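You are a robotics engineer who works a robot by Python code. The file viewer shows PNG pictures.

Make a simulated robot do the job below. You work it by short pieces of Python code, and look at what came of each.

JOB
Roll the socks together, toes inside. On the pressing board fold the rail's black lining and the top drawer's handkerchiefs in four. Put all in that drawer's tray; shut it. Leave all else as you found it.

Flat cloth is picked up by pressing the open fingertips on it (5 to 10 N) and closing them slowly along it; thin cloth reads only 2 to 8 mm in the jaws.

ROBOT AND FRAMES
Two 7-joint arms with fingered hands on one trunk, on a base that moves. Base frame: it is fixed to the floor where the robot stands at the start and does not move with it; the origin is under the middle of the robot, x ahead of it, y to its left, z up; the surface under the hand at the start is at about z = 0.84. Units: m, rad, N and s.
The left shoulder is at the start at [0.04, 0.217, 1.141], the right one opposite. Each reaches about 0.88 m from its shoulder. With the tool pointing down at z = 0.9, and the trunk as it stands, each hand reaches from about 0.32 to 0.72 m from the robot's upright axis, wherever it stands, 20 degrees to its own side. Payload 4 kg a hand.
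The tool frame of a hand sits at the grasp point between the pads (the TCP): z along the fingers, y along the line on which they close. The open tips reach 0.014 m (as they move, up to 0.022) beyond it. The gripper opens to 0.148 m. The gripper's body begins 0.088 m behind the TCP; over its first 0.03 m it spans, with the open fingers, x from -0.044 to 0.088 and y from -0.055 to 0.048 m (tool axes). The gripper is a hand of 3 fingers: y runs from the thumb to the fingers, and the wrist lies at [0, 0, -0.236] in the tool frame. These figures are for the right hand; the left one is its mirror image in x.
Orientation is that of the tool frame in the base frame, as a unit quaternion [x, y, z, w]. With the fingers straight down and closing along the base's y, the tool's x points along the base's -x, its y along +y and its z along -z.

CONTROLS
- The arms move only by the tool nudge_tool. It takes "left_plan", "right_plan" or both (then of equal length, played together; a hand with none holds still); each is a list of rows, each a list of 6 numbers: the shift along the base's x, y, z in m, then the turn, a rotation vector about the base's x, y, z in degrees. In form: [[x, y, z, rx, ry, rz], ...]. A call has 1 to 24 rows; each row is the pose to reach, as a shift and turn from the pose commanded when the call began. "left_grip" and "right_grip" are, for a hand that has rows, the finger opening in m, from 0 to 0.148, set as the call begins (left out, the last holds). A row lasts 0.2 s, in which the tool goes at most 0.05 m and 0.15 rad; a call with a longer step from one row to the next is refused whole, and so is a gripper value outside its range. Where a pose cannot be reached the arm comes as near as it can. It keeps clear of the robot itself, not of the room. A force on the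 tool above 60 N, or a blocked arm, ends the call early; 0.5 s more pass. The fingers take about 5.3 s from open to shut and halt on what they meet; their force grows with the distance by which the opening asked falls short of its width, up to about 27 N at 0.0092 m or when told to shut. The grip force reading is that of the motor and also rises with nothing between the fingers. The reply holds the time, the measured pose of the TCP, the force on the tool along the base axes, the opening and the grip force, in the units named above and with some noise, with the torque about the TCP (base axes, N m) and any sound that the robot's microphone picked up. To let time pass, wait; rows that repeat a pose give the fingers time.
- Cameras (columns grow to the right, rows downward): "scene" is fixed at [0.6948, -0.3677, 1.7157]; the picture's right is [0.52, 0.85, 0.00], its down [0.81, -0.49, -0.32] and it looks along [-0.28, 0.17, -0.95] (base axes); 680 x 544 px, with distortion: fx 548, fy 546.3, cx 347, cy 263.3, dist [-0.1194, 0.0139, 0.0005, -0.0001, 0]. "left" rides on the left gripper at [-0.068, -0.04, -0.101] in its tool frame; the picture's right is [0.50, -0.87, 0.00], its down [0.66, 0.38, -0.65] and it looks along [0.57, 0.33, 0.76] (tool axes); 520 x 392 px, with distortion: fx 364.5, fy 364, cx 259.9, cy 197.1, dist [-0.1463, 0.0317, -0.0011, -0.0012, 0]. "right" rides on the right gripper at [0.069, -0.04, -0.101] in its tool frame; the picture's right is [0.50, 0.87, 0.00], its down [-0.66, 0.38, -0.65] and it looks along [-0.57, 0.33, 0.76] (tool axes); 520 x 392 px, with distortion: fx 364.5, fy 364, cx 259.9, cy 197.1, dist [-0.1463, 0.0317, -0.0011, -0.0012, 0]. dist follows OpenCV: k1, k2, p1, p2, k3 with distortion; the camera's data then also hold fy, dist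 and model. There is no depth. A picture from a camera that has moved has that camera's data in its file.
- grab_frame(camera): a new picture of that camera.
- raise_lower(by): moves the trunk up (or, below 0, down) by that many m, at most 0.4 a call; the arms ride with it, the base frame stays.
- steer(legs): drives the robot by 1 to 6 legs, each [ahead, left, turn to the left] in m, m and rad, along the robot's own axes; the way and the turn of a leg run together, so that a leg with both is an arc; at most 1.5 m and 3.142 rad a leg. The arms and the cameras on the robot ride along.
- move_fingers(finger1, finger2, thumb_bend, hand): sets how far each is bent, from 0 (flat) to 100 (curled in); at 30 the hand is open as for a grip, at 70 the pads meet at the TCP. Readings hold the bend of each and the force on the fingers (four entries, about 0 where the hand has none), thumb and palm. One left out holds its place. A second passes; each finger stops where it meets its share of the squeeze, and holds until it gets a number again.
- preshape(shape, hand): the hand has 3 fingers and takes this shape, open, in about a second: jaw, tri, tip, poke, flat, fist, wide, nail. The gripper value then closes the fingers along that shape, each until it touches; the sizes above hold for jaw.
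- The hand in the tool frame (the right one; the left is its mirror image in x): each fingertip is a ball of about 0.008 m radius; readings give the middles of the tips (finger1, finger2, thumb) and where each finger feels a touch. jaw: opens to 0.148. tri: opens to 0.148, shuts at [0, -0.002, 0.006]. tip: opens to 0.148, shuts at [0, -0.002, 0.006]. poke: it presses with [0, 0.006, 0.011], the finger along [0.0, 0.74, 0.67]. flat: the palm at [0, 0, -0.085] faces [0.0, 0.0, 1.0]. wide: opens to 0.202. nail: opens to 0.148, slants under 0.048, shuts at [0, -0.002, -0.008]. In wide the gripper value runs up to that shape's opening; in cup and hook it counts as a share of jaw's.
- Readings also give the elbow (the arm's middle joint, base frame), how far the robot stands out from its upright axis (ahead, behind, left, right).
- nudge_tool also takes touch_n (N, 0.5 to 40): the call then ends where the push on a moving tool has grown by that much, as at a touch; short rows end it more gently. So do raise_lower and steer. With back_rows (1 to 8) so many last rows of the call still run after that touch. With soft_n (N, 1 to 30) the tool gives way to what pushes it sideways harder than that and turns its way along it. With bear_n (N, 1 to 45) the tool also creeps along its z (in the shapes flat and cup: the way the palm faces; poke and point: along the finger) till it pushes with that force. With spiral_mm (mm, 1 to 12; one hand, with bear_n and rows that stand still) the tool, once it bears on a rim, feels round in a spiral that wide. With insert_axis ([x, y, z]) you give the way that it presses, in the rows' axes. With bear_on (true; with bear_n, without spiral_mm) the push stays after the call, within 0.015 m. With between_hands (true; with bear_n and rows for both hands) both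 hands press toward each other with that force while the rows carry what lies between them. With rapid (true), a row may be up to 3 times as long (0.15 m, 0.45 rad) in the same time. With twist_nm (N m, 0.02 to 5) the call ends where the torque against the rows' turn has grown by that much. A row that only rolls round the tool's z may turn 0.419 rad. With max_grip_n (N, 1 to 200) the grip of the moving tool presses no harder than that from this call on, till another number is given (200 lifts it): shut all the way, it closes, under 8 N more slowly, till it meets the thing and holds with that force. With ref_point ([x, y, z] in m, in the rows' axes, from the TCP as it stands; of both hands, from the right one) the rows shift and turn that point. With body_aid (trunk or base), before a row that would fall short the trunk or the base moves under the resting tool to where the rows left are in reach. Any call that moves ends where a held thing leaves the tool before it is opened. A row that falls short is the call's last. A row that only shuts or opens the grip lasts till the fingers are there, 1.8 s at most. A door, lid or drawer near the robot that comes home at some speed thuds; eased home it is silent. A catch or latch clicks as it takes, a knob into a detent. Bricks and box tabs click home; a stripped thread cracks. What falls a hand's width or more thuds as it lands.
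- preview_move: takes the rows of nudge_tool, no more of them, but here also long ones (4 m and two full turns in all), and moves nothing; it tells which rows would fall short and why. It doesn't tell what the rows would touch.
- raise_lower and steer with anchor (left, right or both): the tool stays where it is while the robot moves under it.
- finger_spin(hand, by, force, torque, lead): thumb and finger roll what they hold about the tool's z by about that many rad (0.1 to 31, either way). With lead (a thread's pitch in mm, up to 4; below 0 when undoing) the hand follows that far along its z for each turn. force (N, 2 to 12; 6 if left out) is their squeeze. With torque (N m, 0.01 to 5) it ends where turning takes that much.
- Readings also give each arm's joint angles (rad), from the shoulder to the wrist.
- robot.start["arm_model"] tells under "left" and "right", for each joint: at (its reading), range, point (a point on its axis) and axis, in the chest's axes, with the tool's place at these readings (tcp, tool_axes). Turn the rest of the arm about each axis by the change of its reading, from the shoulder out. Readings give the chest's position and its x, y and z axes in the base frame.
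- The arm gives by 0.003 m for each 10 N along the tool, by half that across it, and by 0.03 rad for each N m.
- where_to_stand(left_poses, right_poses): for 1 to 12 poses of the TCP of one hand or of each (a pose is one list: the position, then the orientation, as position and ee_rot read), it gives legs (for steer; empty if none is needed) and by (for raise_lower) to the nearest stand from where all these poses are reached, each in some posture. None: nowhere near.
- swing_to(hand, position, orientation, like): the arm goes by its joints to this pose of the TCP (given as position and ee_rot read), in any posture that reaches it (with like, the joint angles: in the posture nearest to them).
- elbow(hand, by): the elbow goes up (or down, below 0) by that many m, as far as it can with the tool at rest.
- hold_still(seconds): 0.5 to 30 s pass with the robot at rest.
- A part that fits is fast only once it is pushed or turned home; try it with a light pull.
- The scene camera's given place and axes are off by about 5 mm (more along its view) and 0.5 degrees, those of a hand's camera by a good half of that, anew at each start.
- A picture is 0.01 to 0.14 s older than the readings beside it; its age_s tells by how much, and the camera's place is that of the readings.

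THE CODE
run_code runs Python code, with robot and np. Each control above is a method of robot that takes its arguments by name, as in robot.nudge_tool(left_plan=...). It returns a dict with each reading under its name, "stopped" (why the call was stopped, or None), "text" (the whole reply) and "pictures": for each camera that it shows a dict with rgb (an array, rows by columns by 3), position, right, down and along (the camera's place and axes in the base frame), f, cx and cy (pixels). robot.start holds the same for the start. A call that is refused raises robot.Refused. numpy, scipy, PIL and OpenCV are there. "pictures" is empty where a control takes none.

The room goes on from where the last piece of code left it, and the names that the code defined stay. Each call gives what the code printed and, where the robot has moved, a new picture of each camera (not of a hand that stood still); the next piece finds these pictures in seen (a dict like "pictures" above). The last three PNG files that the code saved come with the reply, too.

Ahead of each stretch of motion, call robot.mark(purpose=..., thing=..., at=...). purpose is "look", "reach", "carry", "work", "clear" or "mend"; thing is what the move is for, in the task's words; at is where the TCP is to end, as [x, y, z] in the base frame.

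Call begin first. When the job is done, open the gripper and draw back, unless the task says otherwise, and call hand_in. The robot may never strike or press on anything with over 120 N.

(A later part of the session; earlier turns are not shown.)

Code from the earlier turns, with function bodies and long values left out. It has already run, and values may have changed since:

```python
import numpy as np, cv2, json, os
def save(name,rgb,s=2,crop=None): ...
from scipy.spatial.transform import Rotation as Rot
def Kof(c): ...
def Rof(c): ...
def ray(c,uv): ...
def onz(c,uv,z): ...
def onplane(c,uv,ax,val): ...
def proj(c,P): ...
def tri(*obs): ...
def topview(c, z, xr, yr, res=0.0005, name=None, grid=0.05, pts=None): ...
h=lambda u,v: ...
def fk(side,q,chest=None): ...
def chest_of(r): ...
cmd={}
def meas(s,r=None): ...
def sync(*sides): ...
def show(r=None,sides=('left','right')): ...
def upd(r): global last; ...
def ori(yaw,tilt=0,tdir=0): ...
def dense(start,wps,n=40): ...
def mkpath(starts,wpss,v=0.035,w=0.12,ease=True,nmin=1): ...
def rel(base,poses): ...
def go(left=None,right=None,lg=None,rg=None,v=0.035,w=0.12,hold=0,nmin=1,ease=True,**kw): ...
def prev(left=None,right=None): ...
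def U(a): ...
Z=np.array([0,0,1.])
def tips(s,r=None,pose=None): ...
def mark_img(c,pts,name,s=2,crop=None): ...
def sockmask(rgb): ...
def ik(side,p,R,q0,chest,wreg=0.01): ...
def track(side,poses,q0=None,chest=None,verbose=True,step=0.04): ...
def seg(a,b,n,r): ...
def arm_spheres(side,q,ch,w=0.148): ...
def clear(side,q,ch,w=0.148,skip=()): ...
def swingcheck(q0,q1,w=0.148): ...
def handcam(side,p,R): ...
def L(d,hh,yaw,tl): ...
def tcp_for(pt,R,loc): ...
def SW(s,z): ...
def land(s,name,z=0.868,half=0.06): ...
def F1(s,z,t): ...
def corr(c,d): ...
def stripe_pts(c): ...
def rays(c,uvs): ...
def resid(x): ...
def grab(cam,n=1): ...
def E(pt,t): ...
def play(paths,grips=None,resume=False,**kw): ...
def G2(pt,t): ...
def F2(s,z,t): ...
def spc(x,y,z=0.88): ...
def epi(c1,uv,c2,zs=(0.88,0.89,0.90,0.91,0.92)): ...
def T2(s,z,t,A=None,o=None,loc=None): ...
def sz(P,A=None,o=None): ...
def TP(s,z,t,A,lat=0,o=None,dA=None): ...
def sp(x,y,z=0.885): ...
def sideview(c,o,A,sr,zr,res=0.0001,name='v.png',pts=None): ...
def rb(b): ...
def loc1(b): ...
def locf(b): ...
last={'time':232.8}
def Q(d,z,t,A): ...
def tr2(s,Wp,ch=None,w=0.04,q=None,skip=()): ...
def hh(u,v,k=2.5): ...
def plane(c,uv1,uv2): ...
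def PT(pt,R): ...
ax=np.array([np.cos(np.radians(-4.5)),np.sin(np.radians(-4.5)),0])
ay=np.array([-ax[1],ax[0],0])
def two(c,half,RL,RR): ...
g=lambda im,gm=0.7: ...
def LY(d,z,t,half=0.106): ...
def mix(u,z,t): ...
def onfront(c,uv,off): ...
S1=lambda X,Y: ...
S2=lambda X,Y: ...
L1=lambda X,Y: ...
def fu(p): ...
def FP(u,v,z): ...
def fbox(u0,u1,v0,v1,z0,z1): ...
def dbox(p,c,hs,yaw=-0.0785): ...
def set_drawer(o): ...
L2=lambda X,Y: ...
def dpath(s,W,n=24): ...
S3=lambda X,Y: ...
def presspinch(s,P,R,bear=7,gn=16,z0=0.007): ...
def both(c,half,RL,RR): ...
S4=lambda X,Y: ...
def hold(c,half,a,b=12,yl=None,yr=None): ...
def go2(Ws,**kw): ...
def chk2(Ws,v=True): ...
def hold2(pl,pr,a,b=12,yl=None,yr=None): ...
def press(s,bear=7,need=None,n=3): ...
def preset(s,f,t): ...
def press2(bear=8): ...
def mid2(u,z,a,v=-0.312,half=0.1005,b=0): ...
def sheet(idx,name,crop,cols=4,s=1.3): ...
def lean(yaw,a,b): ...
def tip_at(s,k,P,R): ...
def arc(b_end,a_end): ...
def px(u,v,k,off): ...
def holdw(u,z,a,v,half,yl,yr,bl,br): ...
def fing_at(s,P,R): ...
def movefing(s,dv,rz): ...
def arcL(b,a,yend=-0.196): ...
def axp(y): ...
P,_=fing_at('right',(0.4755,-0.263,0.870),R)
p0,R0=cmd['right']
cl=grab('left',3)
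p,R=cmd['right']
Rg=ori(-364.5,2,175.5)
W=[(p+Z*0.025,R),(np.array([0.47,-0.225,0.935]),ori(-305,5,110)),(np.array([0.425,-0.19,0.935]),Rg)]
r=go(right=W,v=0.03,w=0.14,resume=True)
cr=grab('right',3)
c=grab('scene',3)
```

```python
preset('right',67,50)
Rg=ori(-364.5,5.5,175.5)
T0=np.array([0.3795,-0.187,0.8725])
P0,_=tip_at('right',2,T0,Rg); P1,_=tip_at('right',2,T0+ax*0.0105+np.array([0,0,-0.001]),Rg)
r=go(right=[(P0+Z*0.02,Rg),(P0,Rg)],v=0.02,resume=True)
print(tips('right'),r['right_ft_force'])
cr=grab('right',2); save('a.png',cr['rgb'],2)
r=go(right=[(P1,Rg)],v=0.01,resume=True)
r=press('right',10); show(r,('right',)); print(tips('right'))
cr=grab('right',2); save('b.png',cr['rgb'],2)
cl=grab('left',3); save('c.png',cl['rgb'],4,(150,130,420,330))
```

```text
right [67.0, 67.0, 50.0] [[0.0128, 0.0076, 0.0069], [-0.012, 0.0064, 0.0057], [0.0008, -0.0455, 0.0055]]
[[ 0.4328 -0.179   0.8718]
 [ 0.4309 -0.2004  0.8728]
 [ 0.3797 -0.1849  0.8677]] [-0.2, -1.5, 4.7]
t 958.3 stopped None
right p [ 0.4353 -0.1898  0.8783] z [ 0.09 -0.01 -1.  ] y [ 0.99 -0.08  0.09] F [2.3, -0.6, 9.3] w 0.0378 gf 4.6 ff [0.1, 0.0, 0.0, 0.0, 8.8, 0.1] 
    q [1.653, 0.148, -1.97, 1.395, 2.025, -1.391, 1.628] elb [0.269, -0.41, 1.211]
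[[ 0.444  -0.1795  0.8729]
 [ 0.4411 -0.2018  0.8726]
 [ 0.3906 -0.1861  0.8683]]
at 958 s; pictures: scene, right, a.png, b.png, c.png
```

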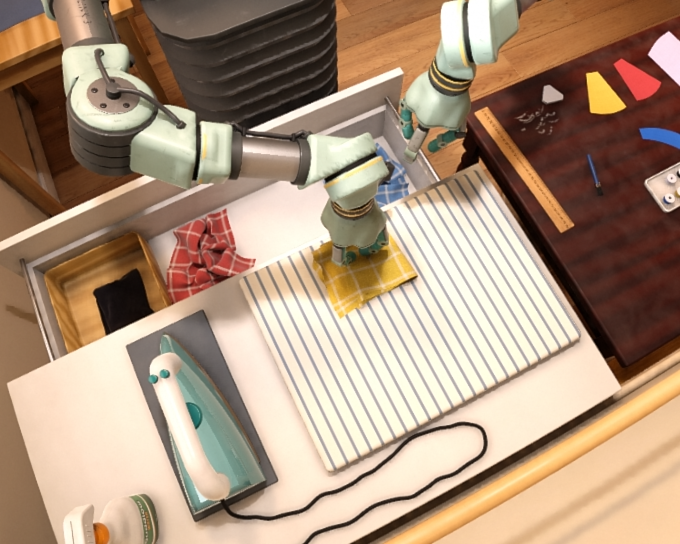

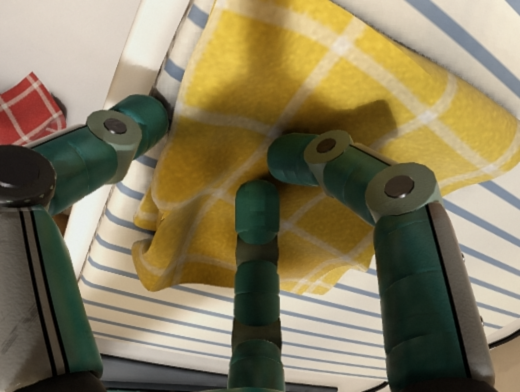

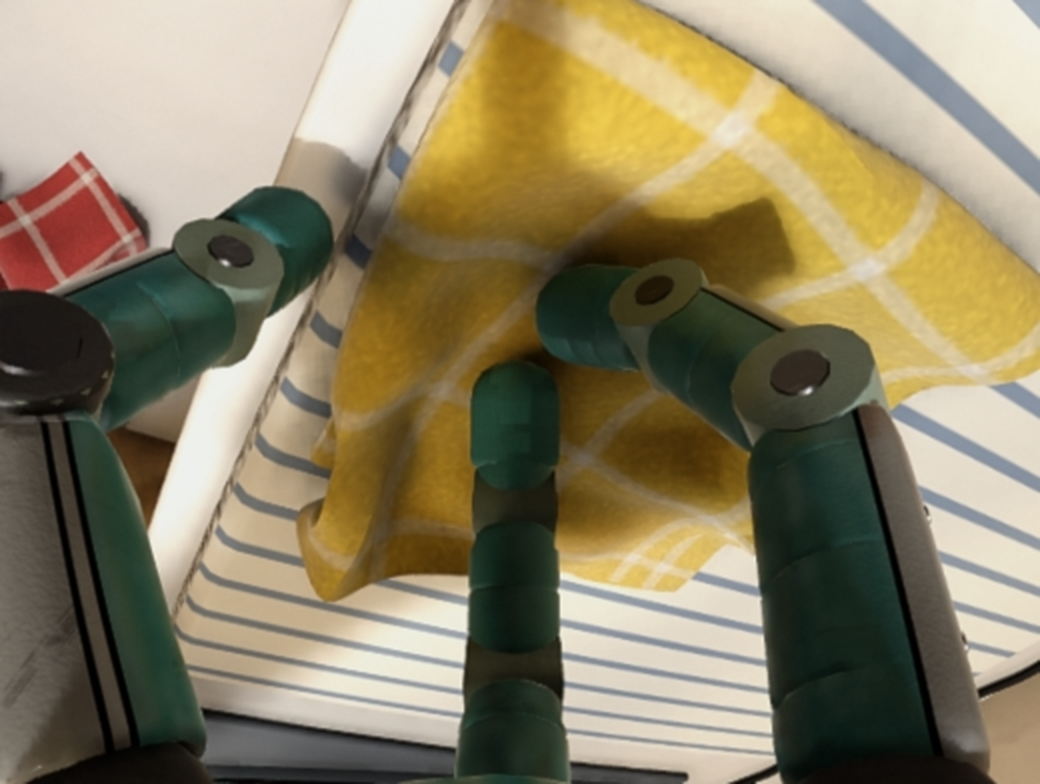

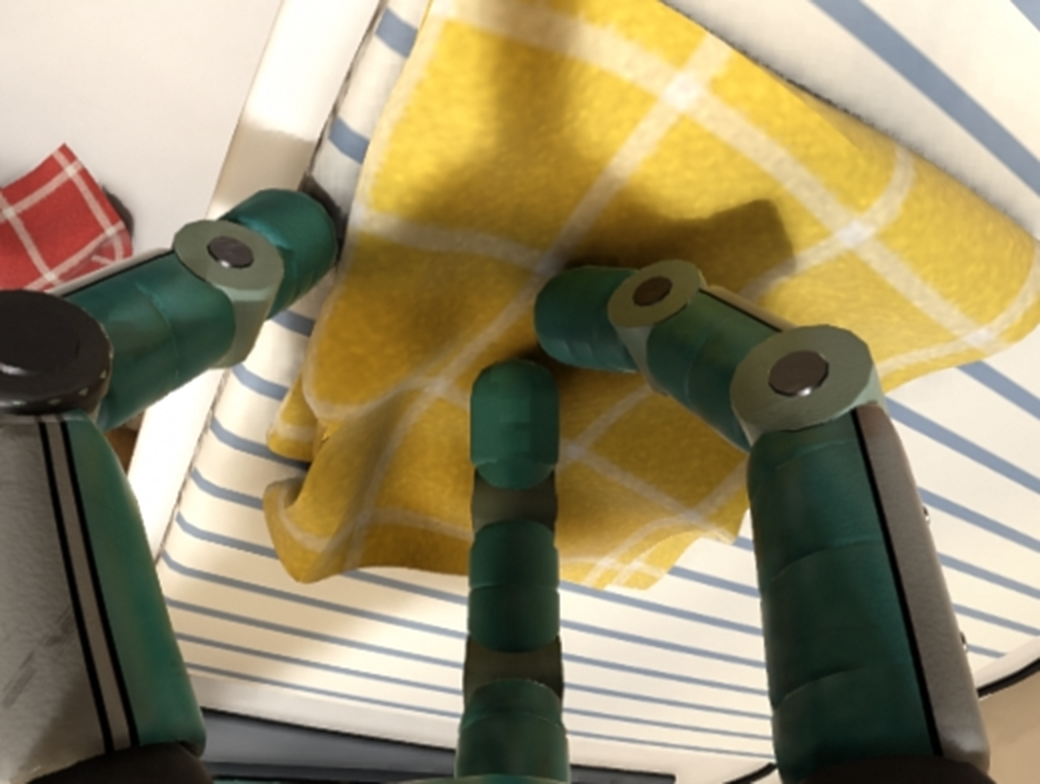

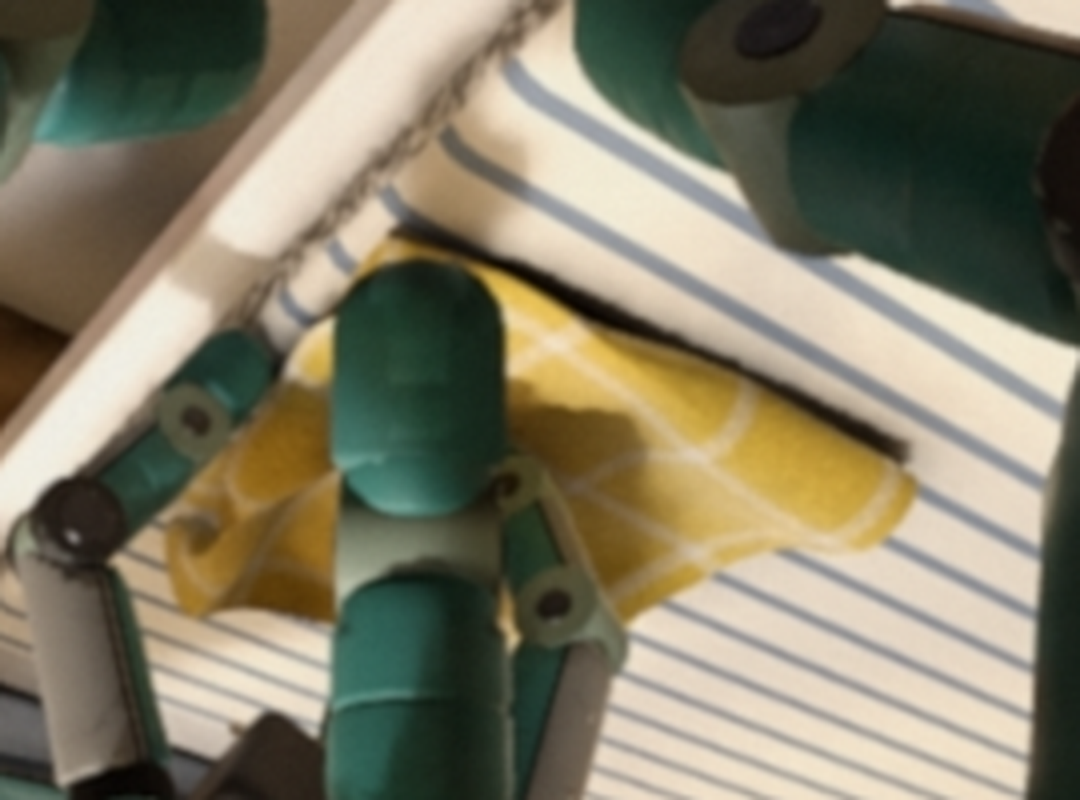

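```python
robot.mark(purpose='work',thing='yellow handkerchief',at=list(cmd['right'][0]))
upd(robot.move_fingers(thumb_bend=59,hand='right')); print(last['right_bend'],last['right_finger forces'],last['right_ft_force'],tips('right'))
cr=grab('right',2); save('a.png',cr['rgb'],2)
cl=grab('left',3); save('c.png',cl['rgb'],4,(150,130,420,330))
```

```text
[67.0, 67.0, 54.0] [0.0, 0.1, 0.1, 0.0, 11.9, 0.0] [-3.7, -1.0, 11.8] [[ 0.4415 -0.179   0.8738]
 [ 0.4399 -0.2001  0.8735]
 [ 0.3911 -0.1859  0.8692]]
at 959 s; pictures: scene, right, a.png, c.png
```

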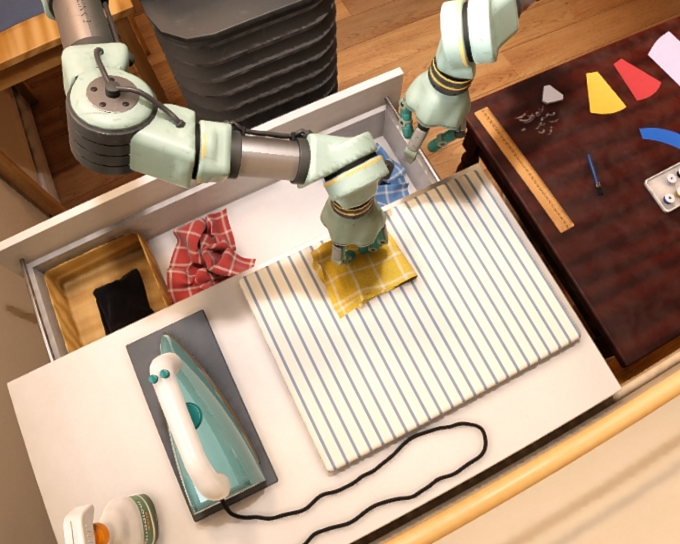

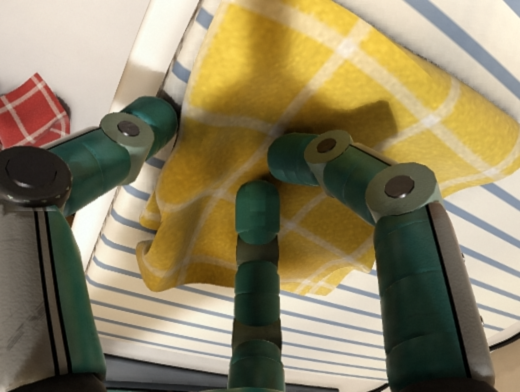

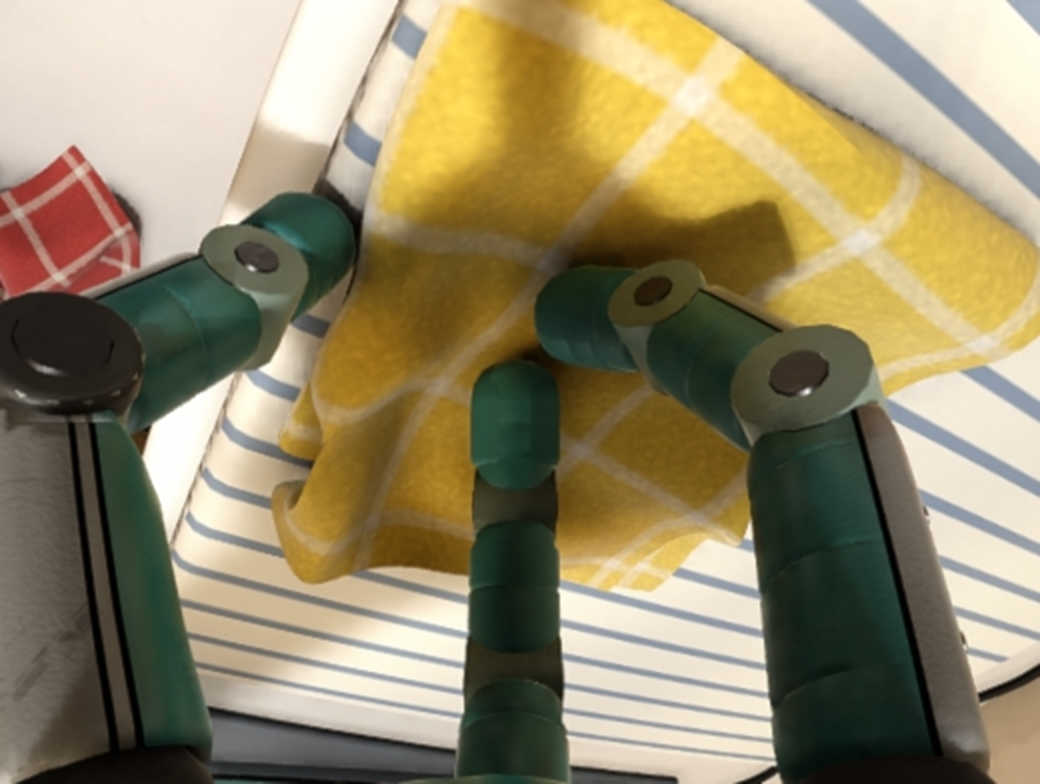

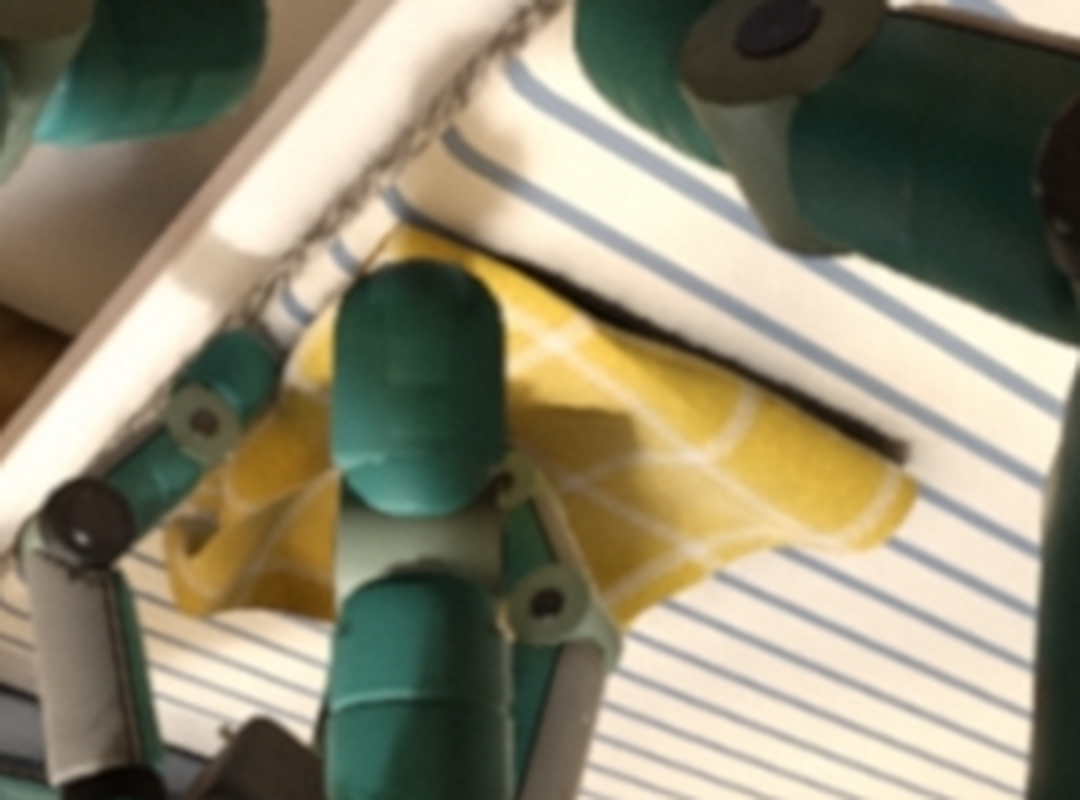

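```python
rz=Rot.from_rotvec(ay*np.radians(1.5))
Pn,Rn=movefing('right',(0,0,0),rz); print(Rn.apply([0,1,0]))
r=go(right=[(Pn,Rn)],hold=2,bear_n=8,resume=True); show(r,('right',)); print(tips('right'))
upd(robot.move_fingers(thumb_bend=59,hand='right')); print(last['right_bend'],last['right_finger forces'],last['right_ft_force'],tips('right'))
cr=grab('right',2); save('a.png',cr['rgb'],2)
cl=grab('left',3); save('c.png',cl['rgb'],4,(150,130,420,330))
```

```text
[ 0.995  -0.076   0.0646]
t 960.4 stopped None
right p [ 0.4327 -0.1893  0.8795] z [ 0.06 -0.01 -1.  ] y [ 1.   -0.07  0.06] F [-4.1, -1.1, 9.2] w 0.0342 gf 4.7 ff [0.0, 0.1, 0.0, 0.1, 9.1, 0.0] 
    q [1.649, 0.14, -1.965, 1.363, 2.073, -1.417, 1.599] elb [0.269, -0.407, 1.21]
[[ 0.4412 -0.1789  0.8739]
 [ 0.4397 -0.2     0.8736]
 [ 0.3926 -0.1865  0.8672]]
[67.0, 67.0, 56.0] [0.1, 0.0, 0.1, 0.0, 14.9, 0.0] [-11.8, -1.5, 7.0] [[ 0.438  -0.1785  0.8724]
 [ 0.4365 -0.1996  0.8722]
 [ 0.3917 -0.1864  0.8683]]
at 961 s; pictures: scene, right, a.png, c.png
```

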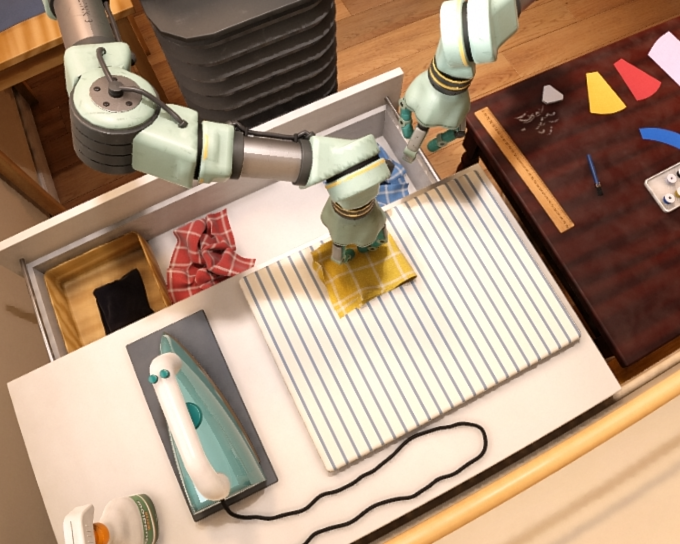

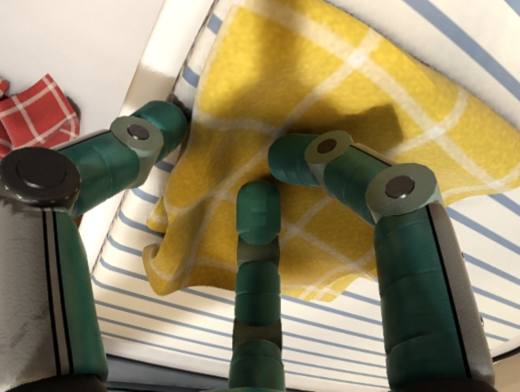

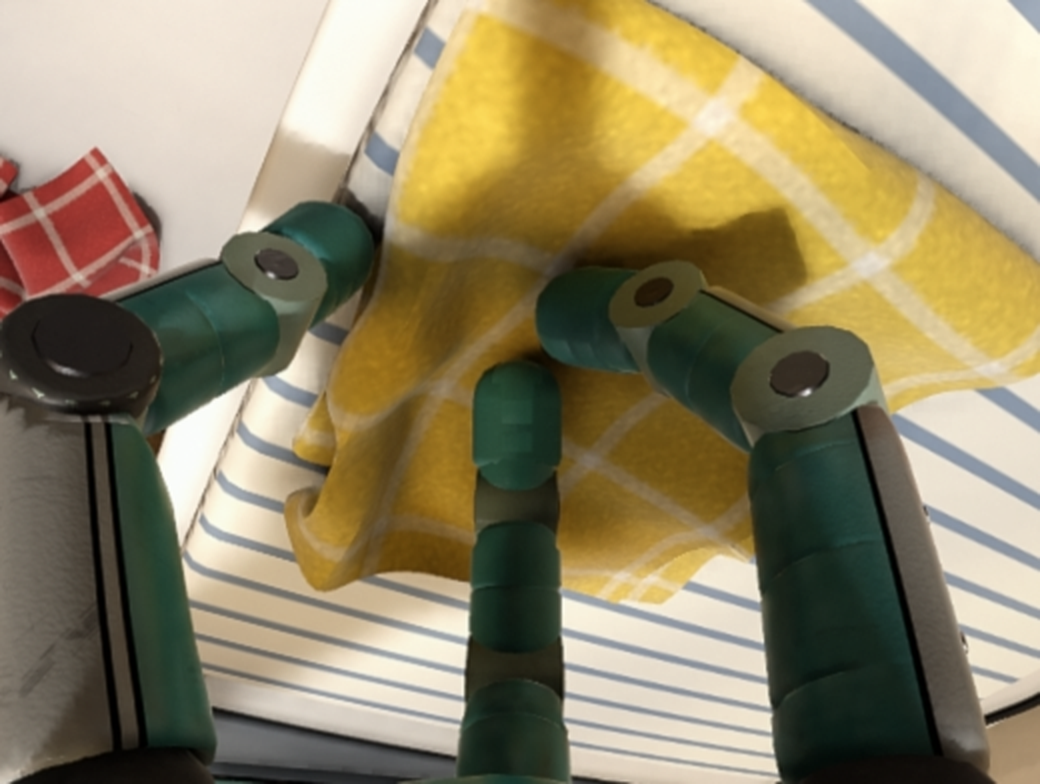

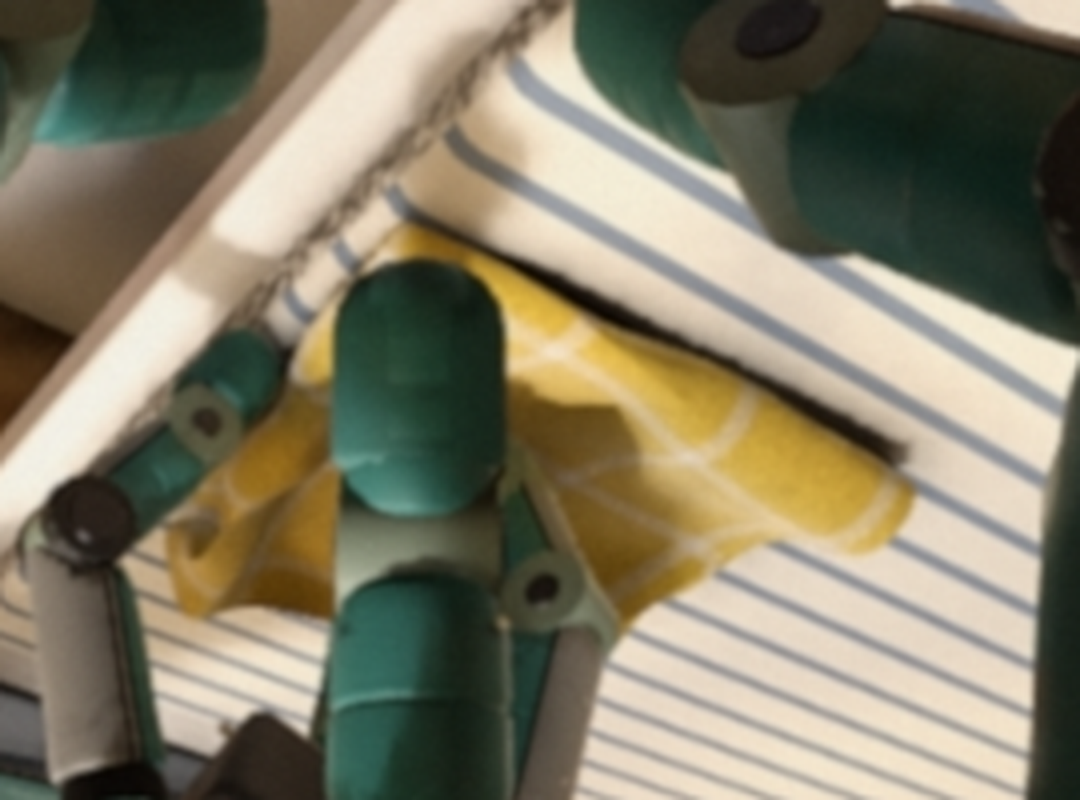

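```python
rz=Rot.from_rotvec(ay*np.radians(3.0))
Pn,Rn=movefing('right',(-0.002,0,0.001),rz); print(Rn.apply([0,1,0]))
r=go(right=[(Pn,Rn)],nmin=2,hold=1,resume=True); show(r,('right',)); print(tips('right'),last['right_bend'])
cr=grab('right',2); save('a.png',cr['rgb'],2)
cl=grab('left',3); save('c.png',cl['rgb'],4,(150,130,420,330))
```

```text
[ 0.9974 -0.0718  0.0074]
t 962.3 stopped None
right p [ 0.4301 -0.1889  0.8776] z [ 0.02 -0.01 -1.  ] y [ 1.   -0.07  0.02] F [-8.7, -1.7, 2.4] w 0.0313 gf 5.5 ff [0.0, 0.0, 0.0, 0.1, 10.8, 0.1] 
    q [1.637, 0.131, -1.957, 1.321, 2.131, -1.449, 1.562] elb [0.27, -0.403, 1.206]
[[ 0.4372 -0.1785  0.8726]
 [ 0.4362 -0.2004  0.8728]
 [ 0.3919 -0.1862  0.8693]] [68.0, 67.0, 56.0]
at 962 s; pictures: scene, a.png, c.png
```

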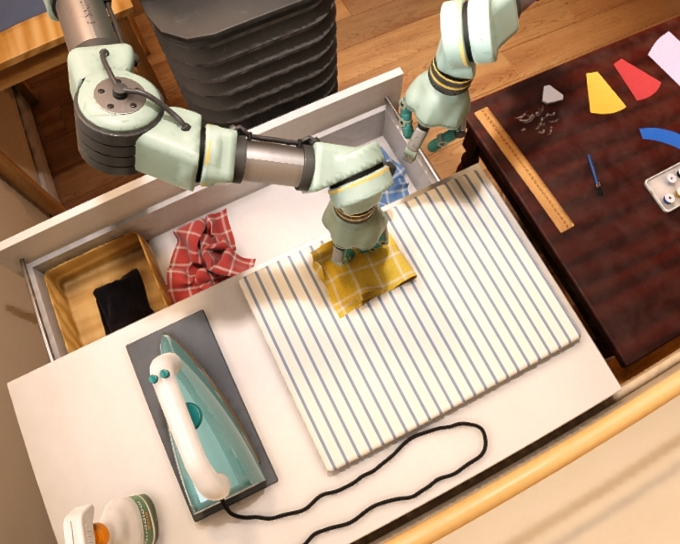

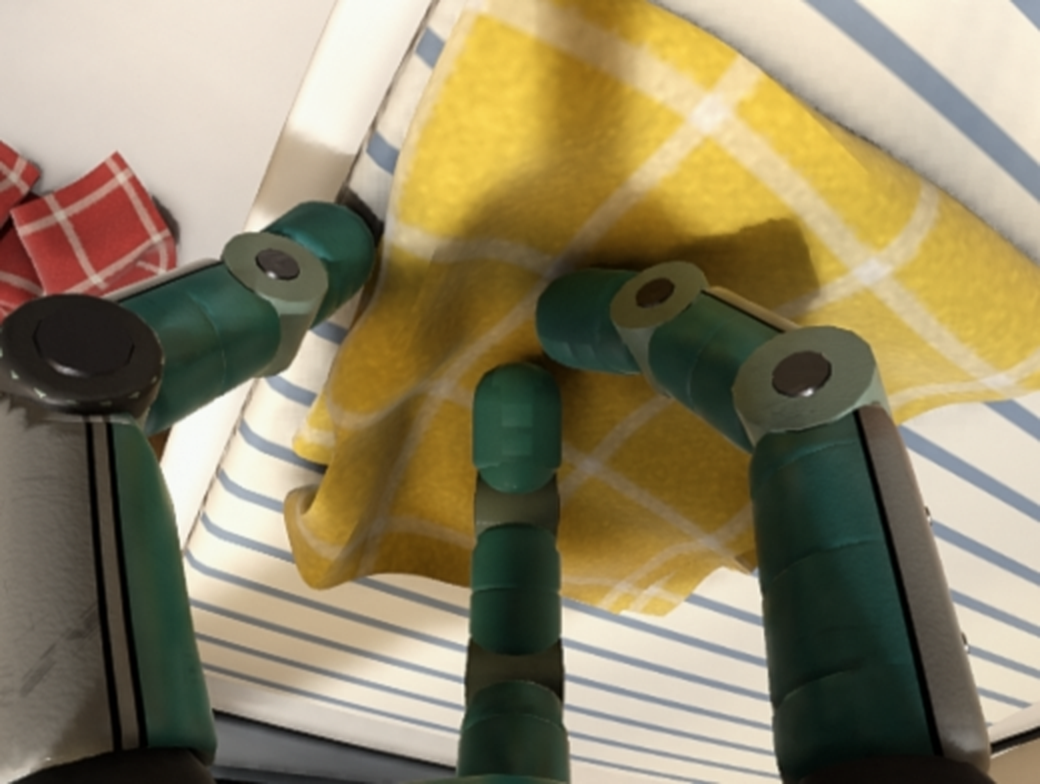

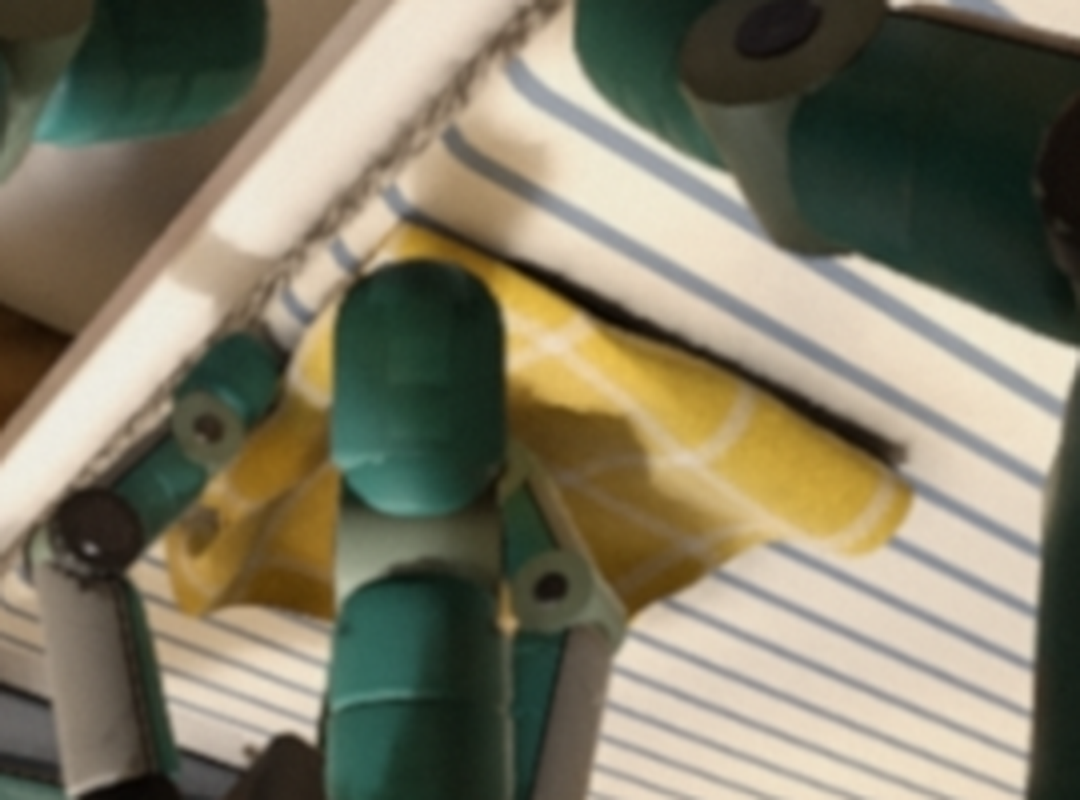

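```python
p,R=cmd['right']
r=go(right=[(p+np.array([-0.001,0,0.003]),R)],nmin=2,hold=1,resume=True); show(r,('right',)); print(tips('right'),last['right_bend'])
cr=grab('right',2); save('a.png',cr['rgb'],2)
cl=grab('left',3); save('c.png',cl['rgb'],4,(150,130,420,330))
```

```text
t 963.8 stopped None
right p [ 0.4318 -0.19    0.8807] z [ 0.02 -0.01 -1.  ] y [ 1.   -0.07  0.02] F [-0.2, -1.6, 0.3] w 0.0155 gf 0.1 ff [0.0, 0.0, 0.1, 0.1, 0.1, 0.0] 
    q [1.644, 0.134, -1.955, 1.328, 2.135, -1.452, 1.569] elb [0.27, -0.405, 1.209]
[[ 0.4403 -0.1787  0.8754]
 [ 0.4388 -0.2028  0.8743]
 [ 0.4104 -0.1889  0.877 ]] [67.0, 67.0, 61.0]
at 964 s; pictures: scene, right, a.png, c.png
```

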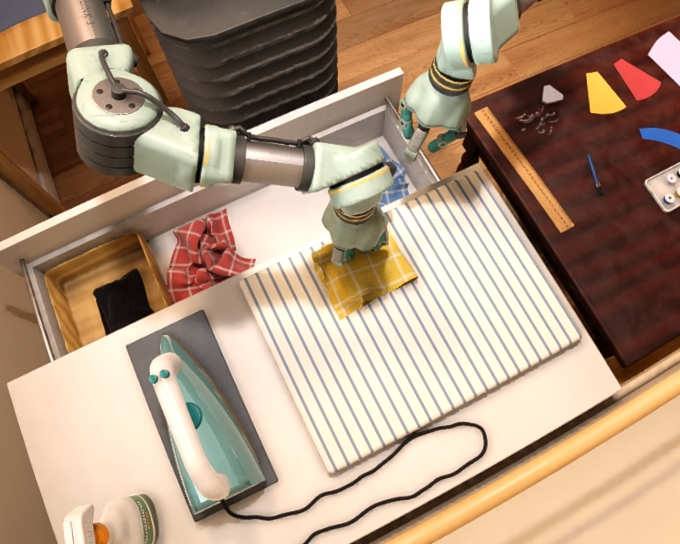

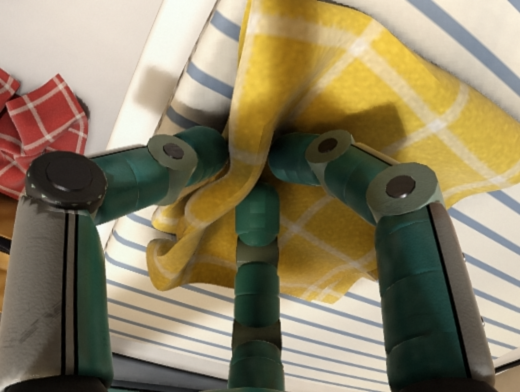

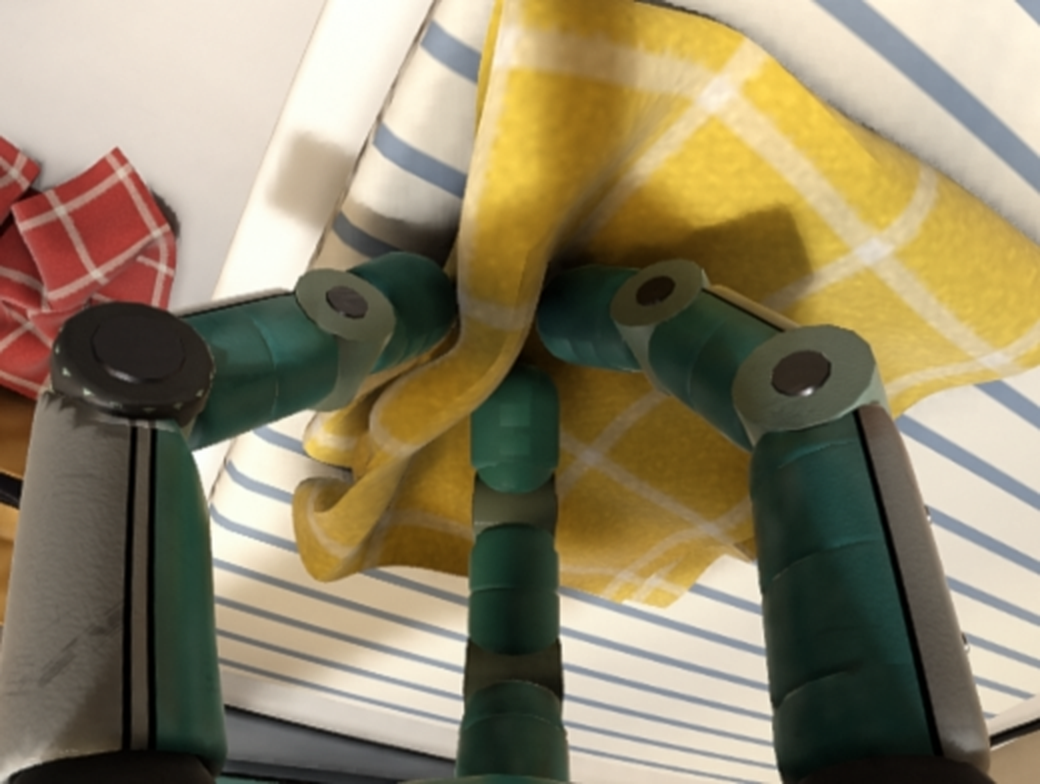

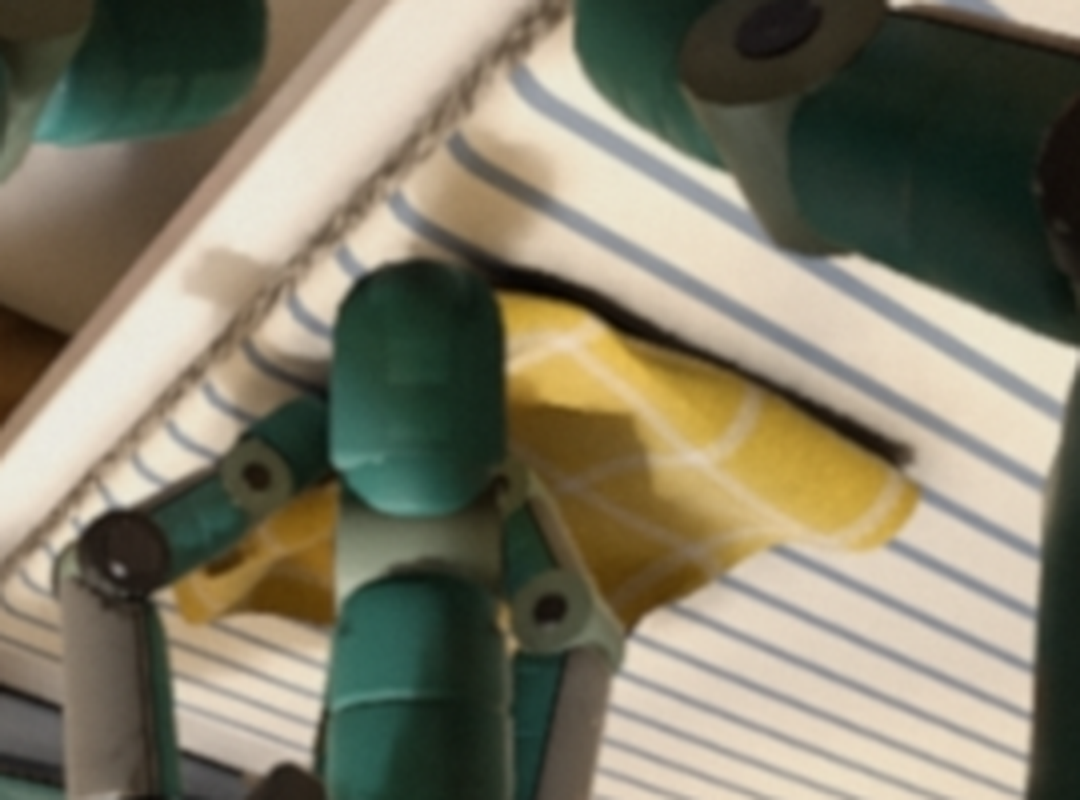

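```python
rz=Rot.from_rotvec(ay*np.radians(-9.0))
Pn,Rn=movefing('right',(0.0,0,-0.002),rz); print(Rn.apply([0,1,0]))
r=go(right=[(Pn,Rn)],w=0.05,hold=1,resume=True)
r=press('right',7); show(r,('right',)); print(tips('right'),last['right_bend'])
cr=grab('right',2); save('a.png',cr['rgb'],2)
```

```text
[ 0.984  -0.0708  0.1637]
t 966.2 stopped None
right p [ 0.4302 -0.1903  0.8776] z [ 0.17 -0.02 -0.98] y [ 0.98 -0.07  0.18] F [-1.6, -1.9, 5.6] w 0.0151 gf 2.1 ff [0.0, 0.0, 0.0, 0.1, 4.2, 0.1] 
    q [1.674, 0.164, -2.002, 1.511, 1.888, -1.337, 1.747] elb [0.267, -0.416, 1.218]
[[ 0.4394 -0.179   0.8736]
 [ 0.4381 -0.2032  0.8726]
 [ 0.4119 -0.1886  0.8709]] [67.0, 67.0, 61.0]
at 966 s; pictures: scene, right, a.png
```

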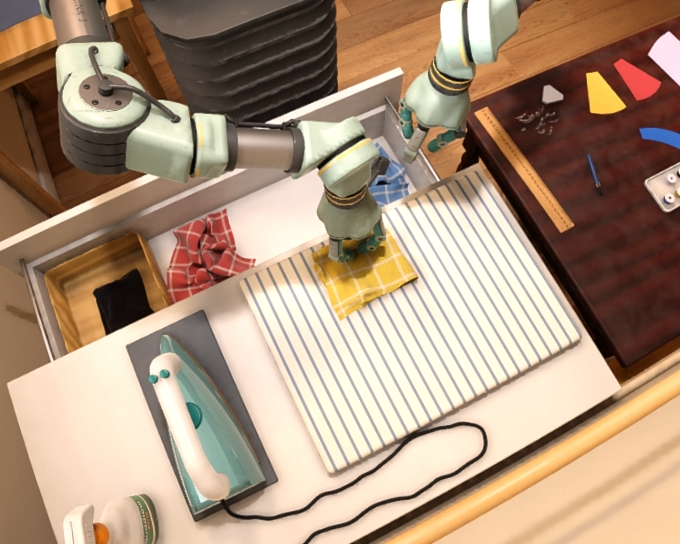

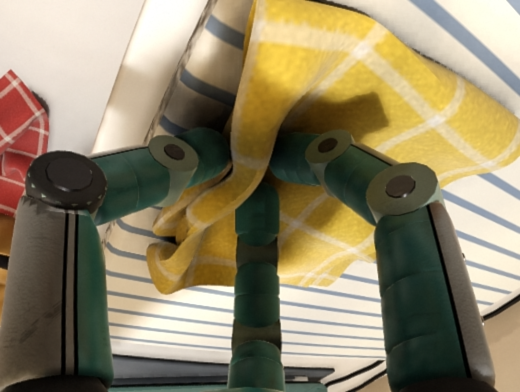

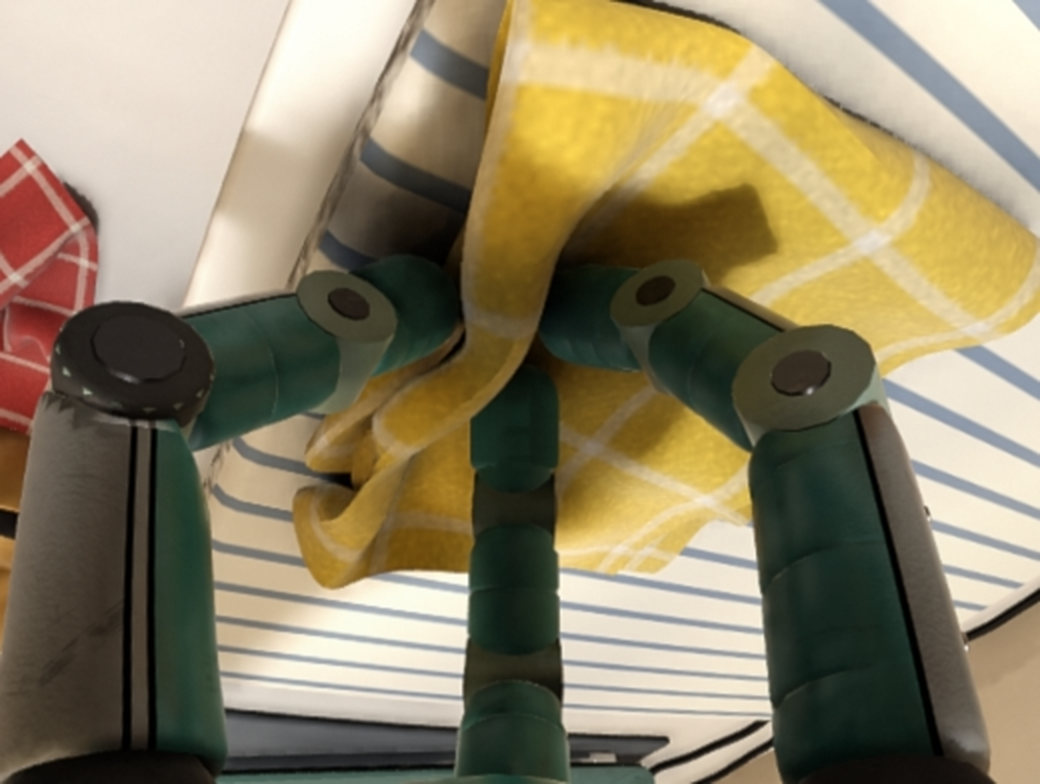

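```python
r=go(right=[cmd['right']],rg=0,hold=6,bear_n=5,max_grip_n=14); show(r,('right',))
cr=grab('right',2); save('a.png',cr['rgb'],2)
p,R=cmd['right']
robot.mark(purpose='carry',thing='yellow handkerchief',at=list(FP(-0.18,-0.733,0.67)))
r=go(right=[(p+np.array([0.003,0,0.035]),R)],v=0.012,resume=True); show(r,('right',))
cr=grab('right',2); save('b.png',cr['rgb'],2)
cl=grab('left',3); save('c.png',cl['rgb'],4,(150,130,420,330))
```

```text
t 969.0 stopped None
right p [ 0.43   -0.1899  0.8809] z [ 0.17 -0.02 -0.98] y [ 0.98 -0.07  0.18] F [-1.3, -0.6, 4.4] w 0.0 gf 13.7 ff [0.1, 0.1, 0.1, 0.0, 0.1, 0.1] 
    q [1.681, 0.166, -2.0, 1.517, 1.895, -1.34, 1.751] elb [0.267, -0.416, 1.221]
t 971.0 stopped None
right p [ 0.4327 -0.1904  0.9138] z [ 0.17 -0.02 -0.98] y [ 0.98 -0.07  0.18] F [-0.2, -0.9, 0.0] w 0.0 gf 14.2 ff [0.0, 0.1, 0.1, 0.0, 0.1, 0.0] 
    q [1.742, 0.175, -1.979, 1.529, 1.967, -1.381, 1.742] elb [0.264, -0.419, 1.243]
at 971 s; pictures: scene, right, a.png, b.png, c.png
```

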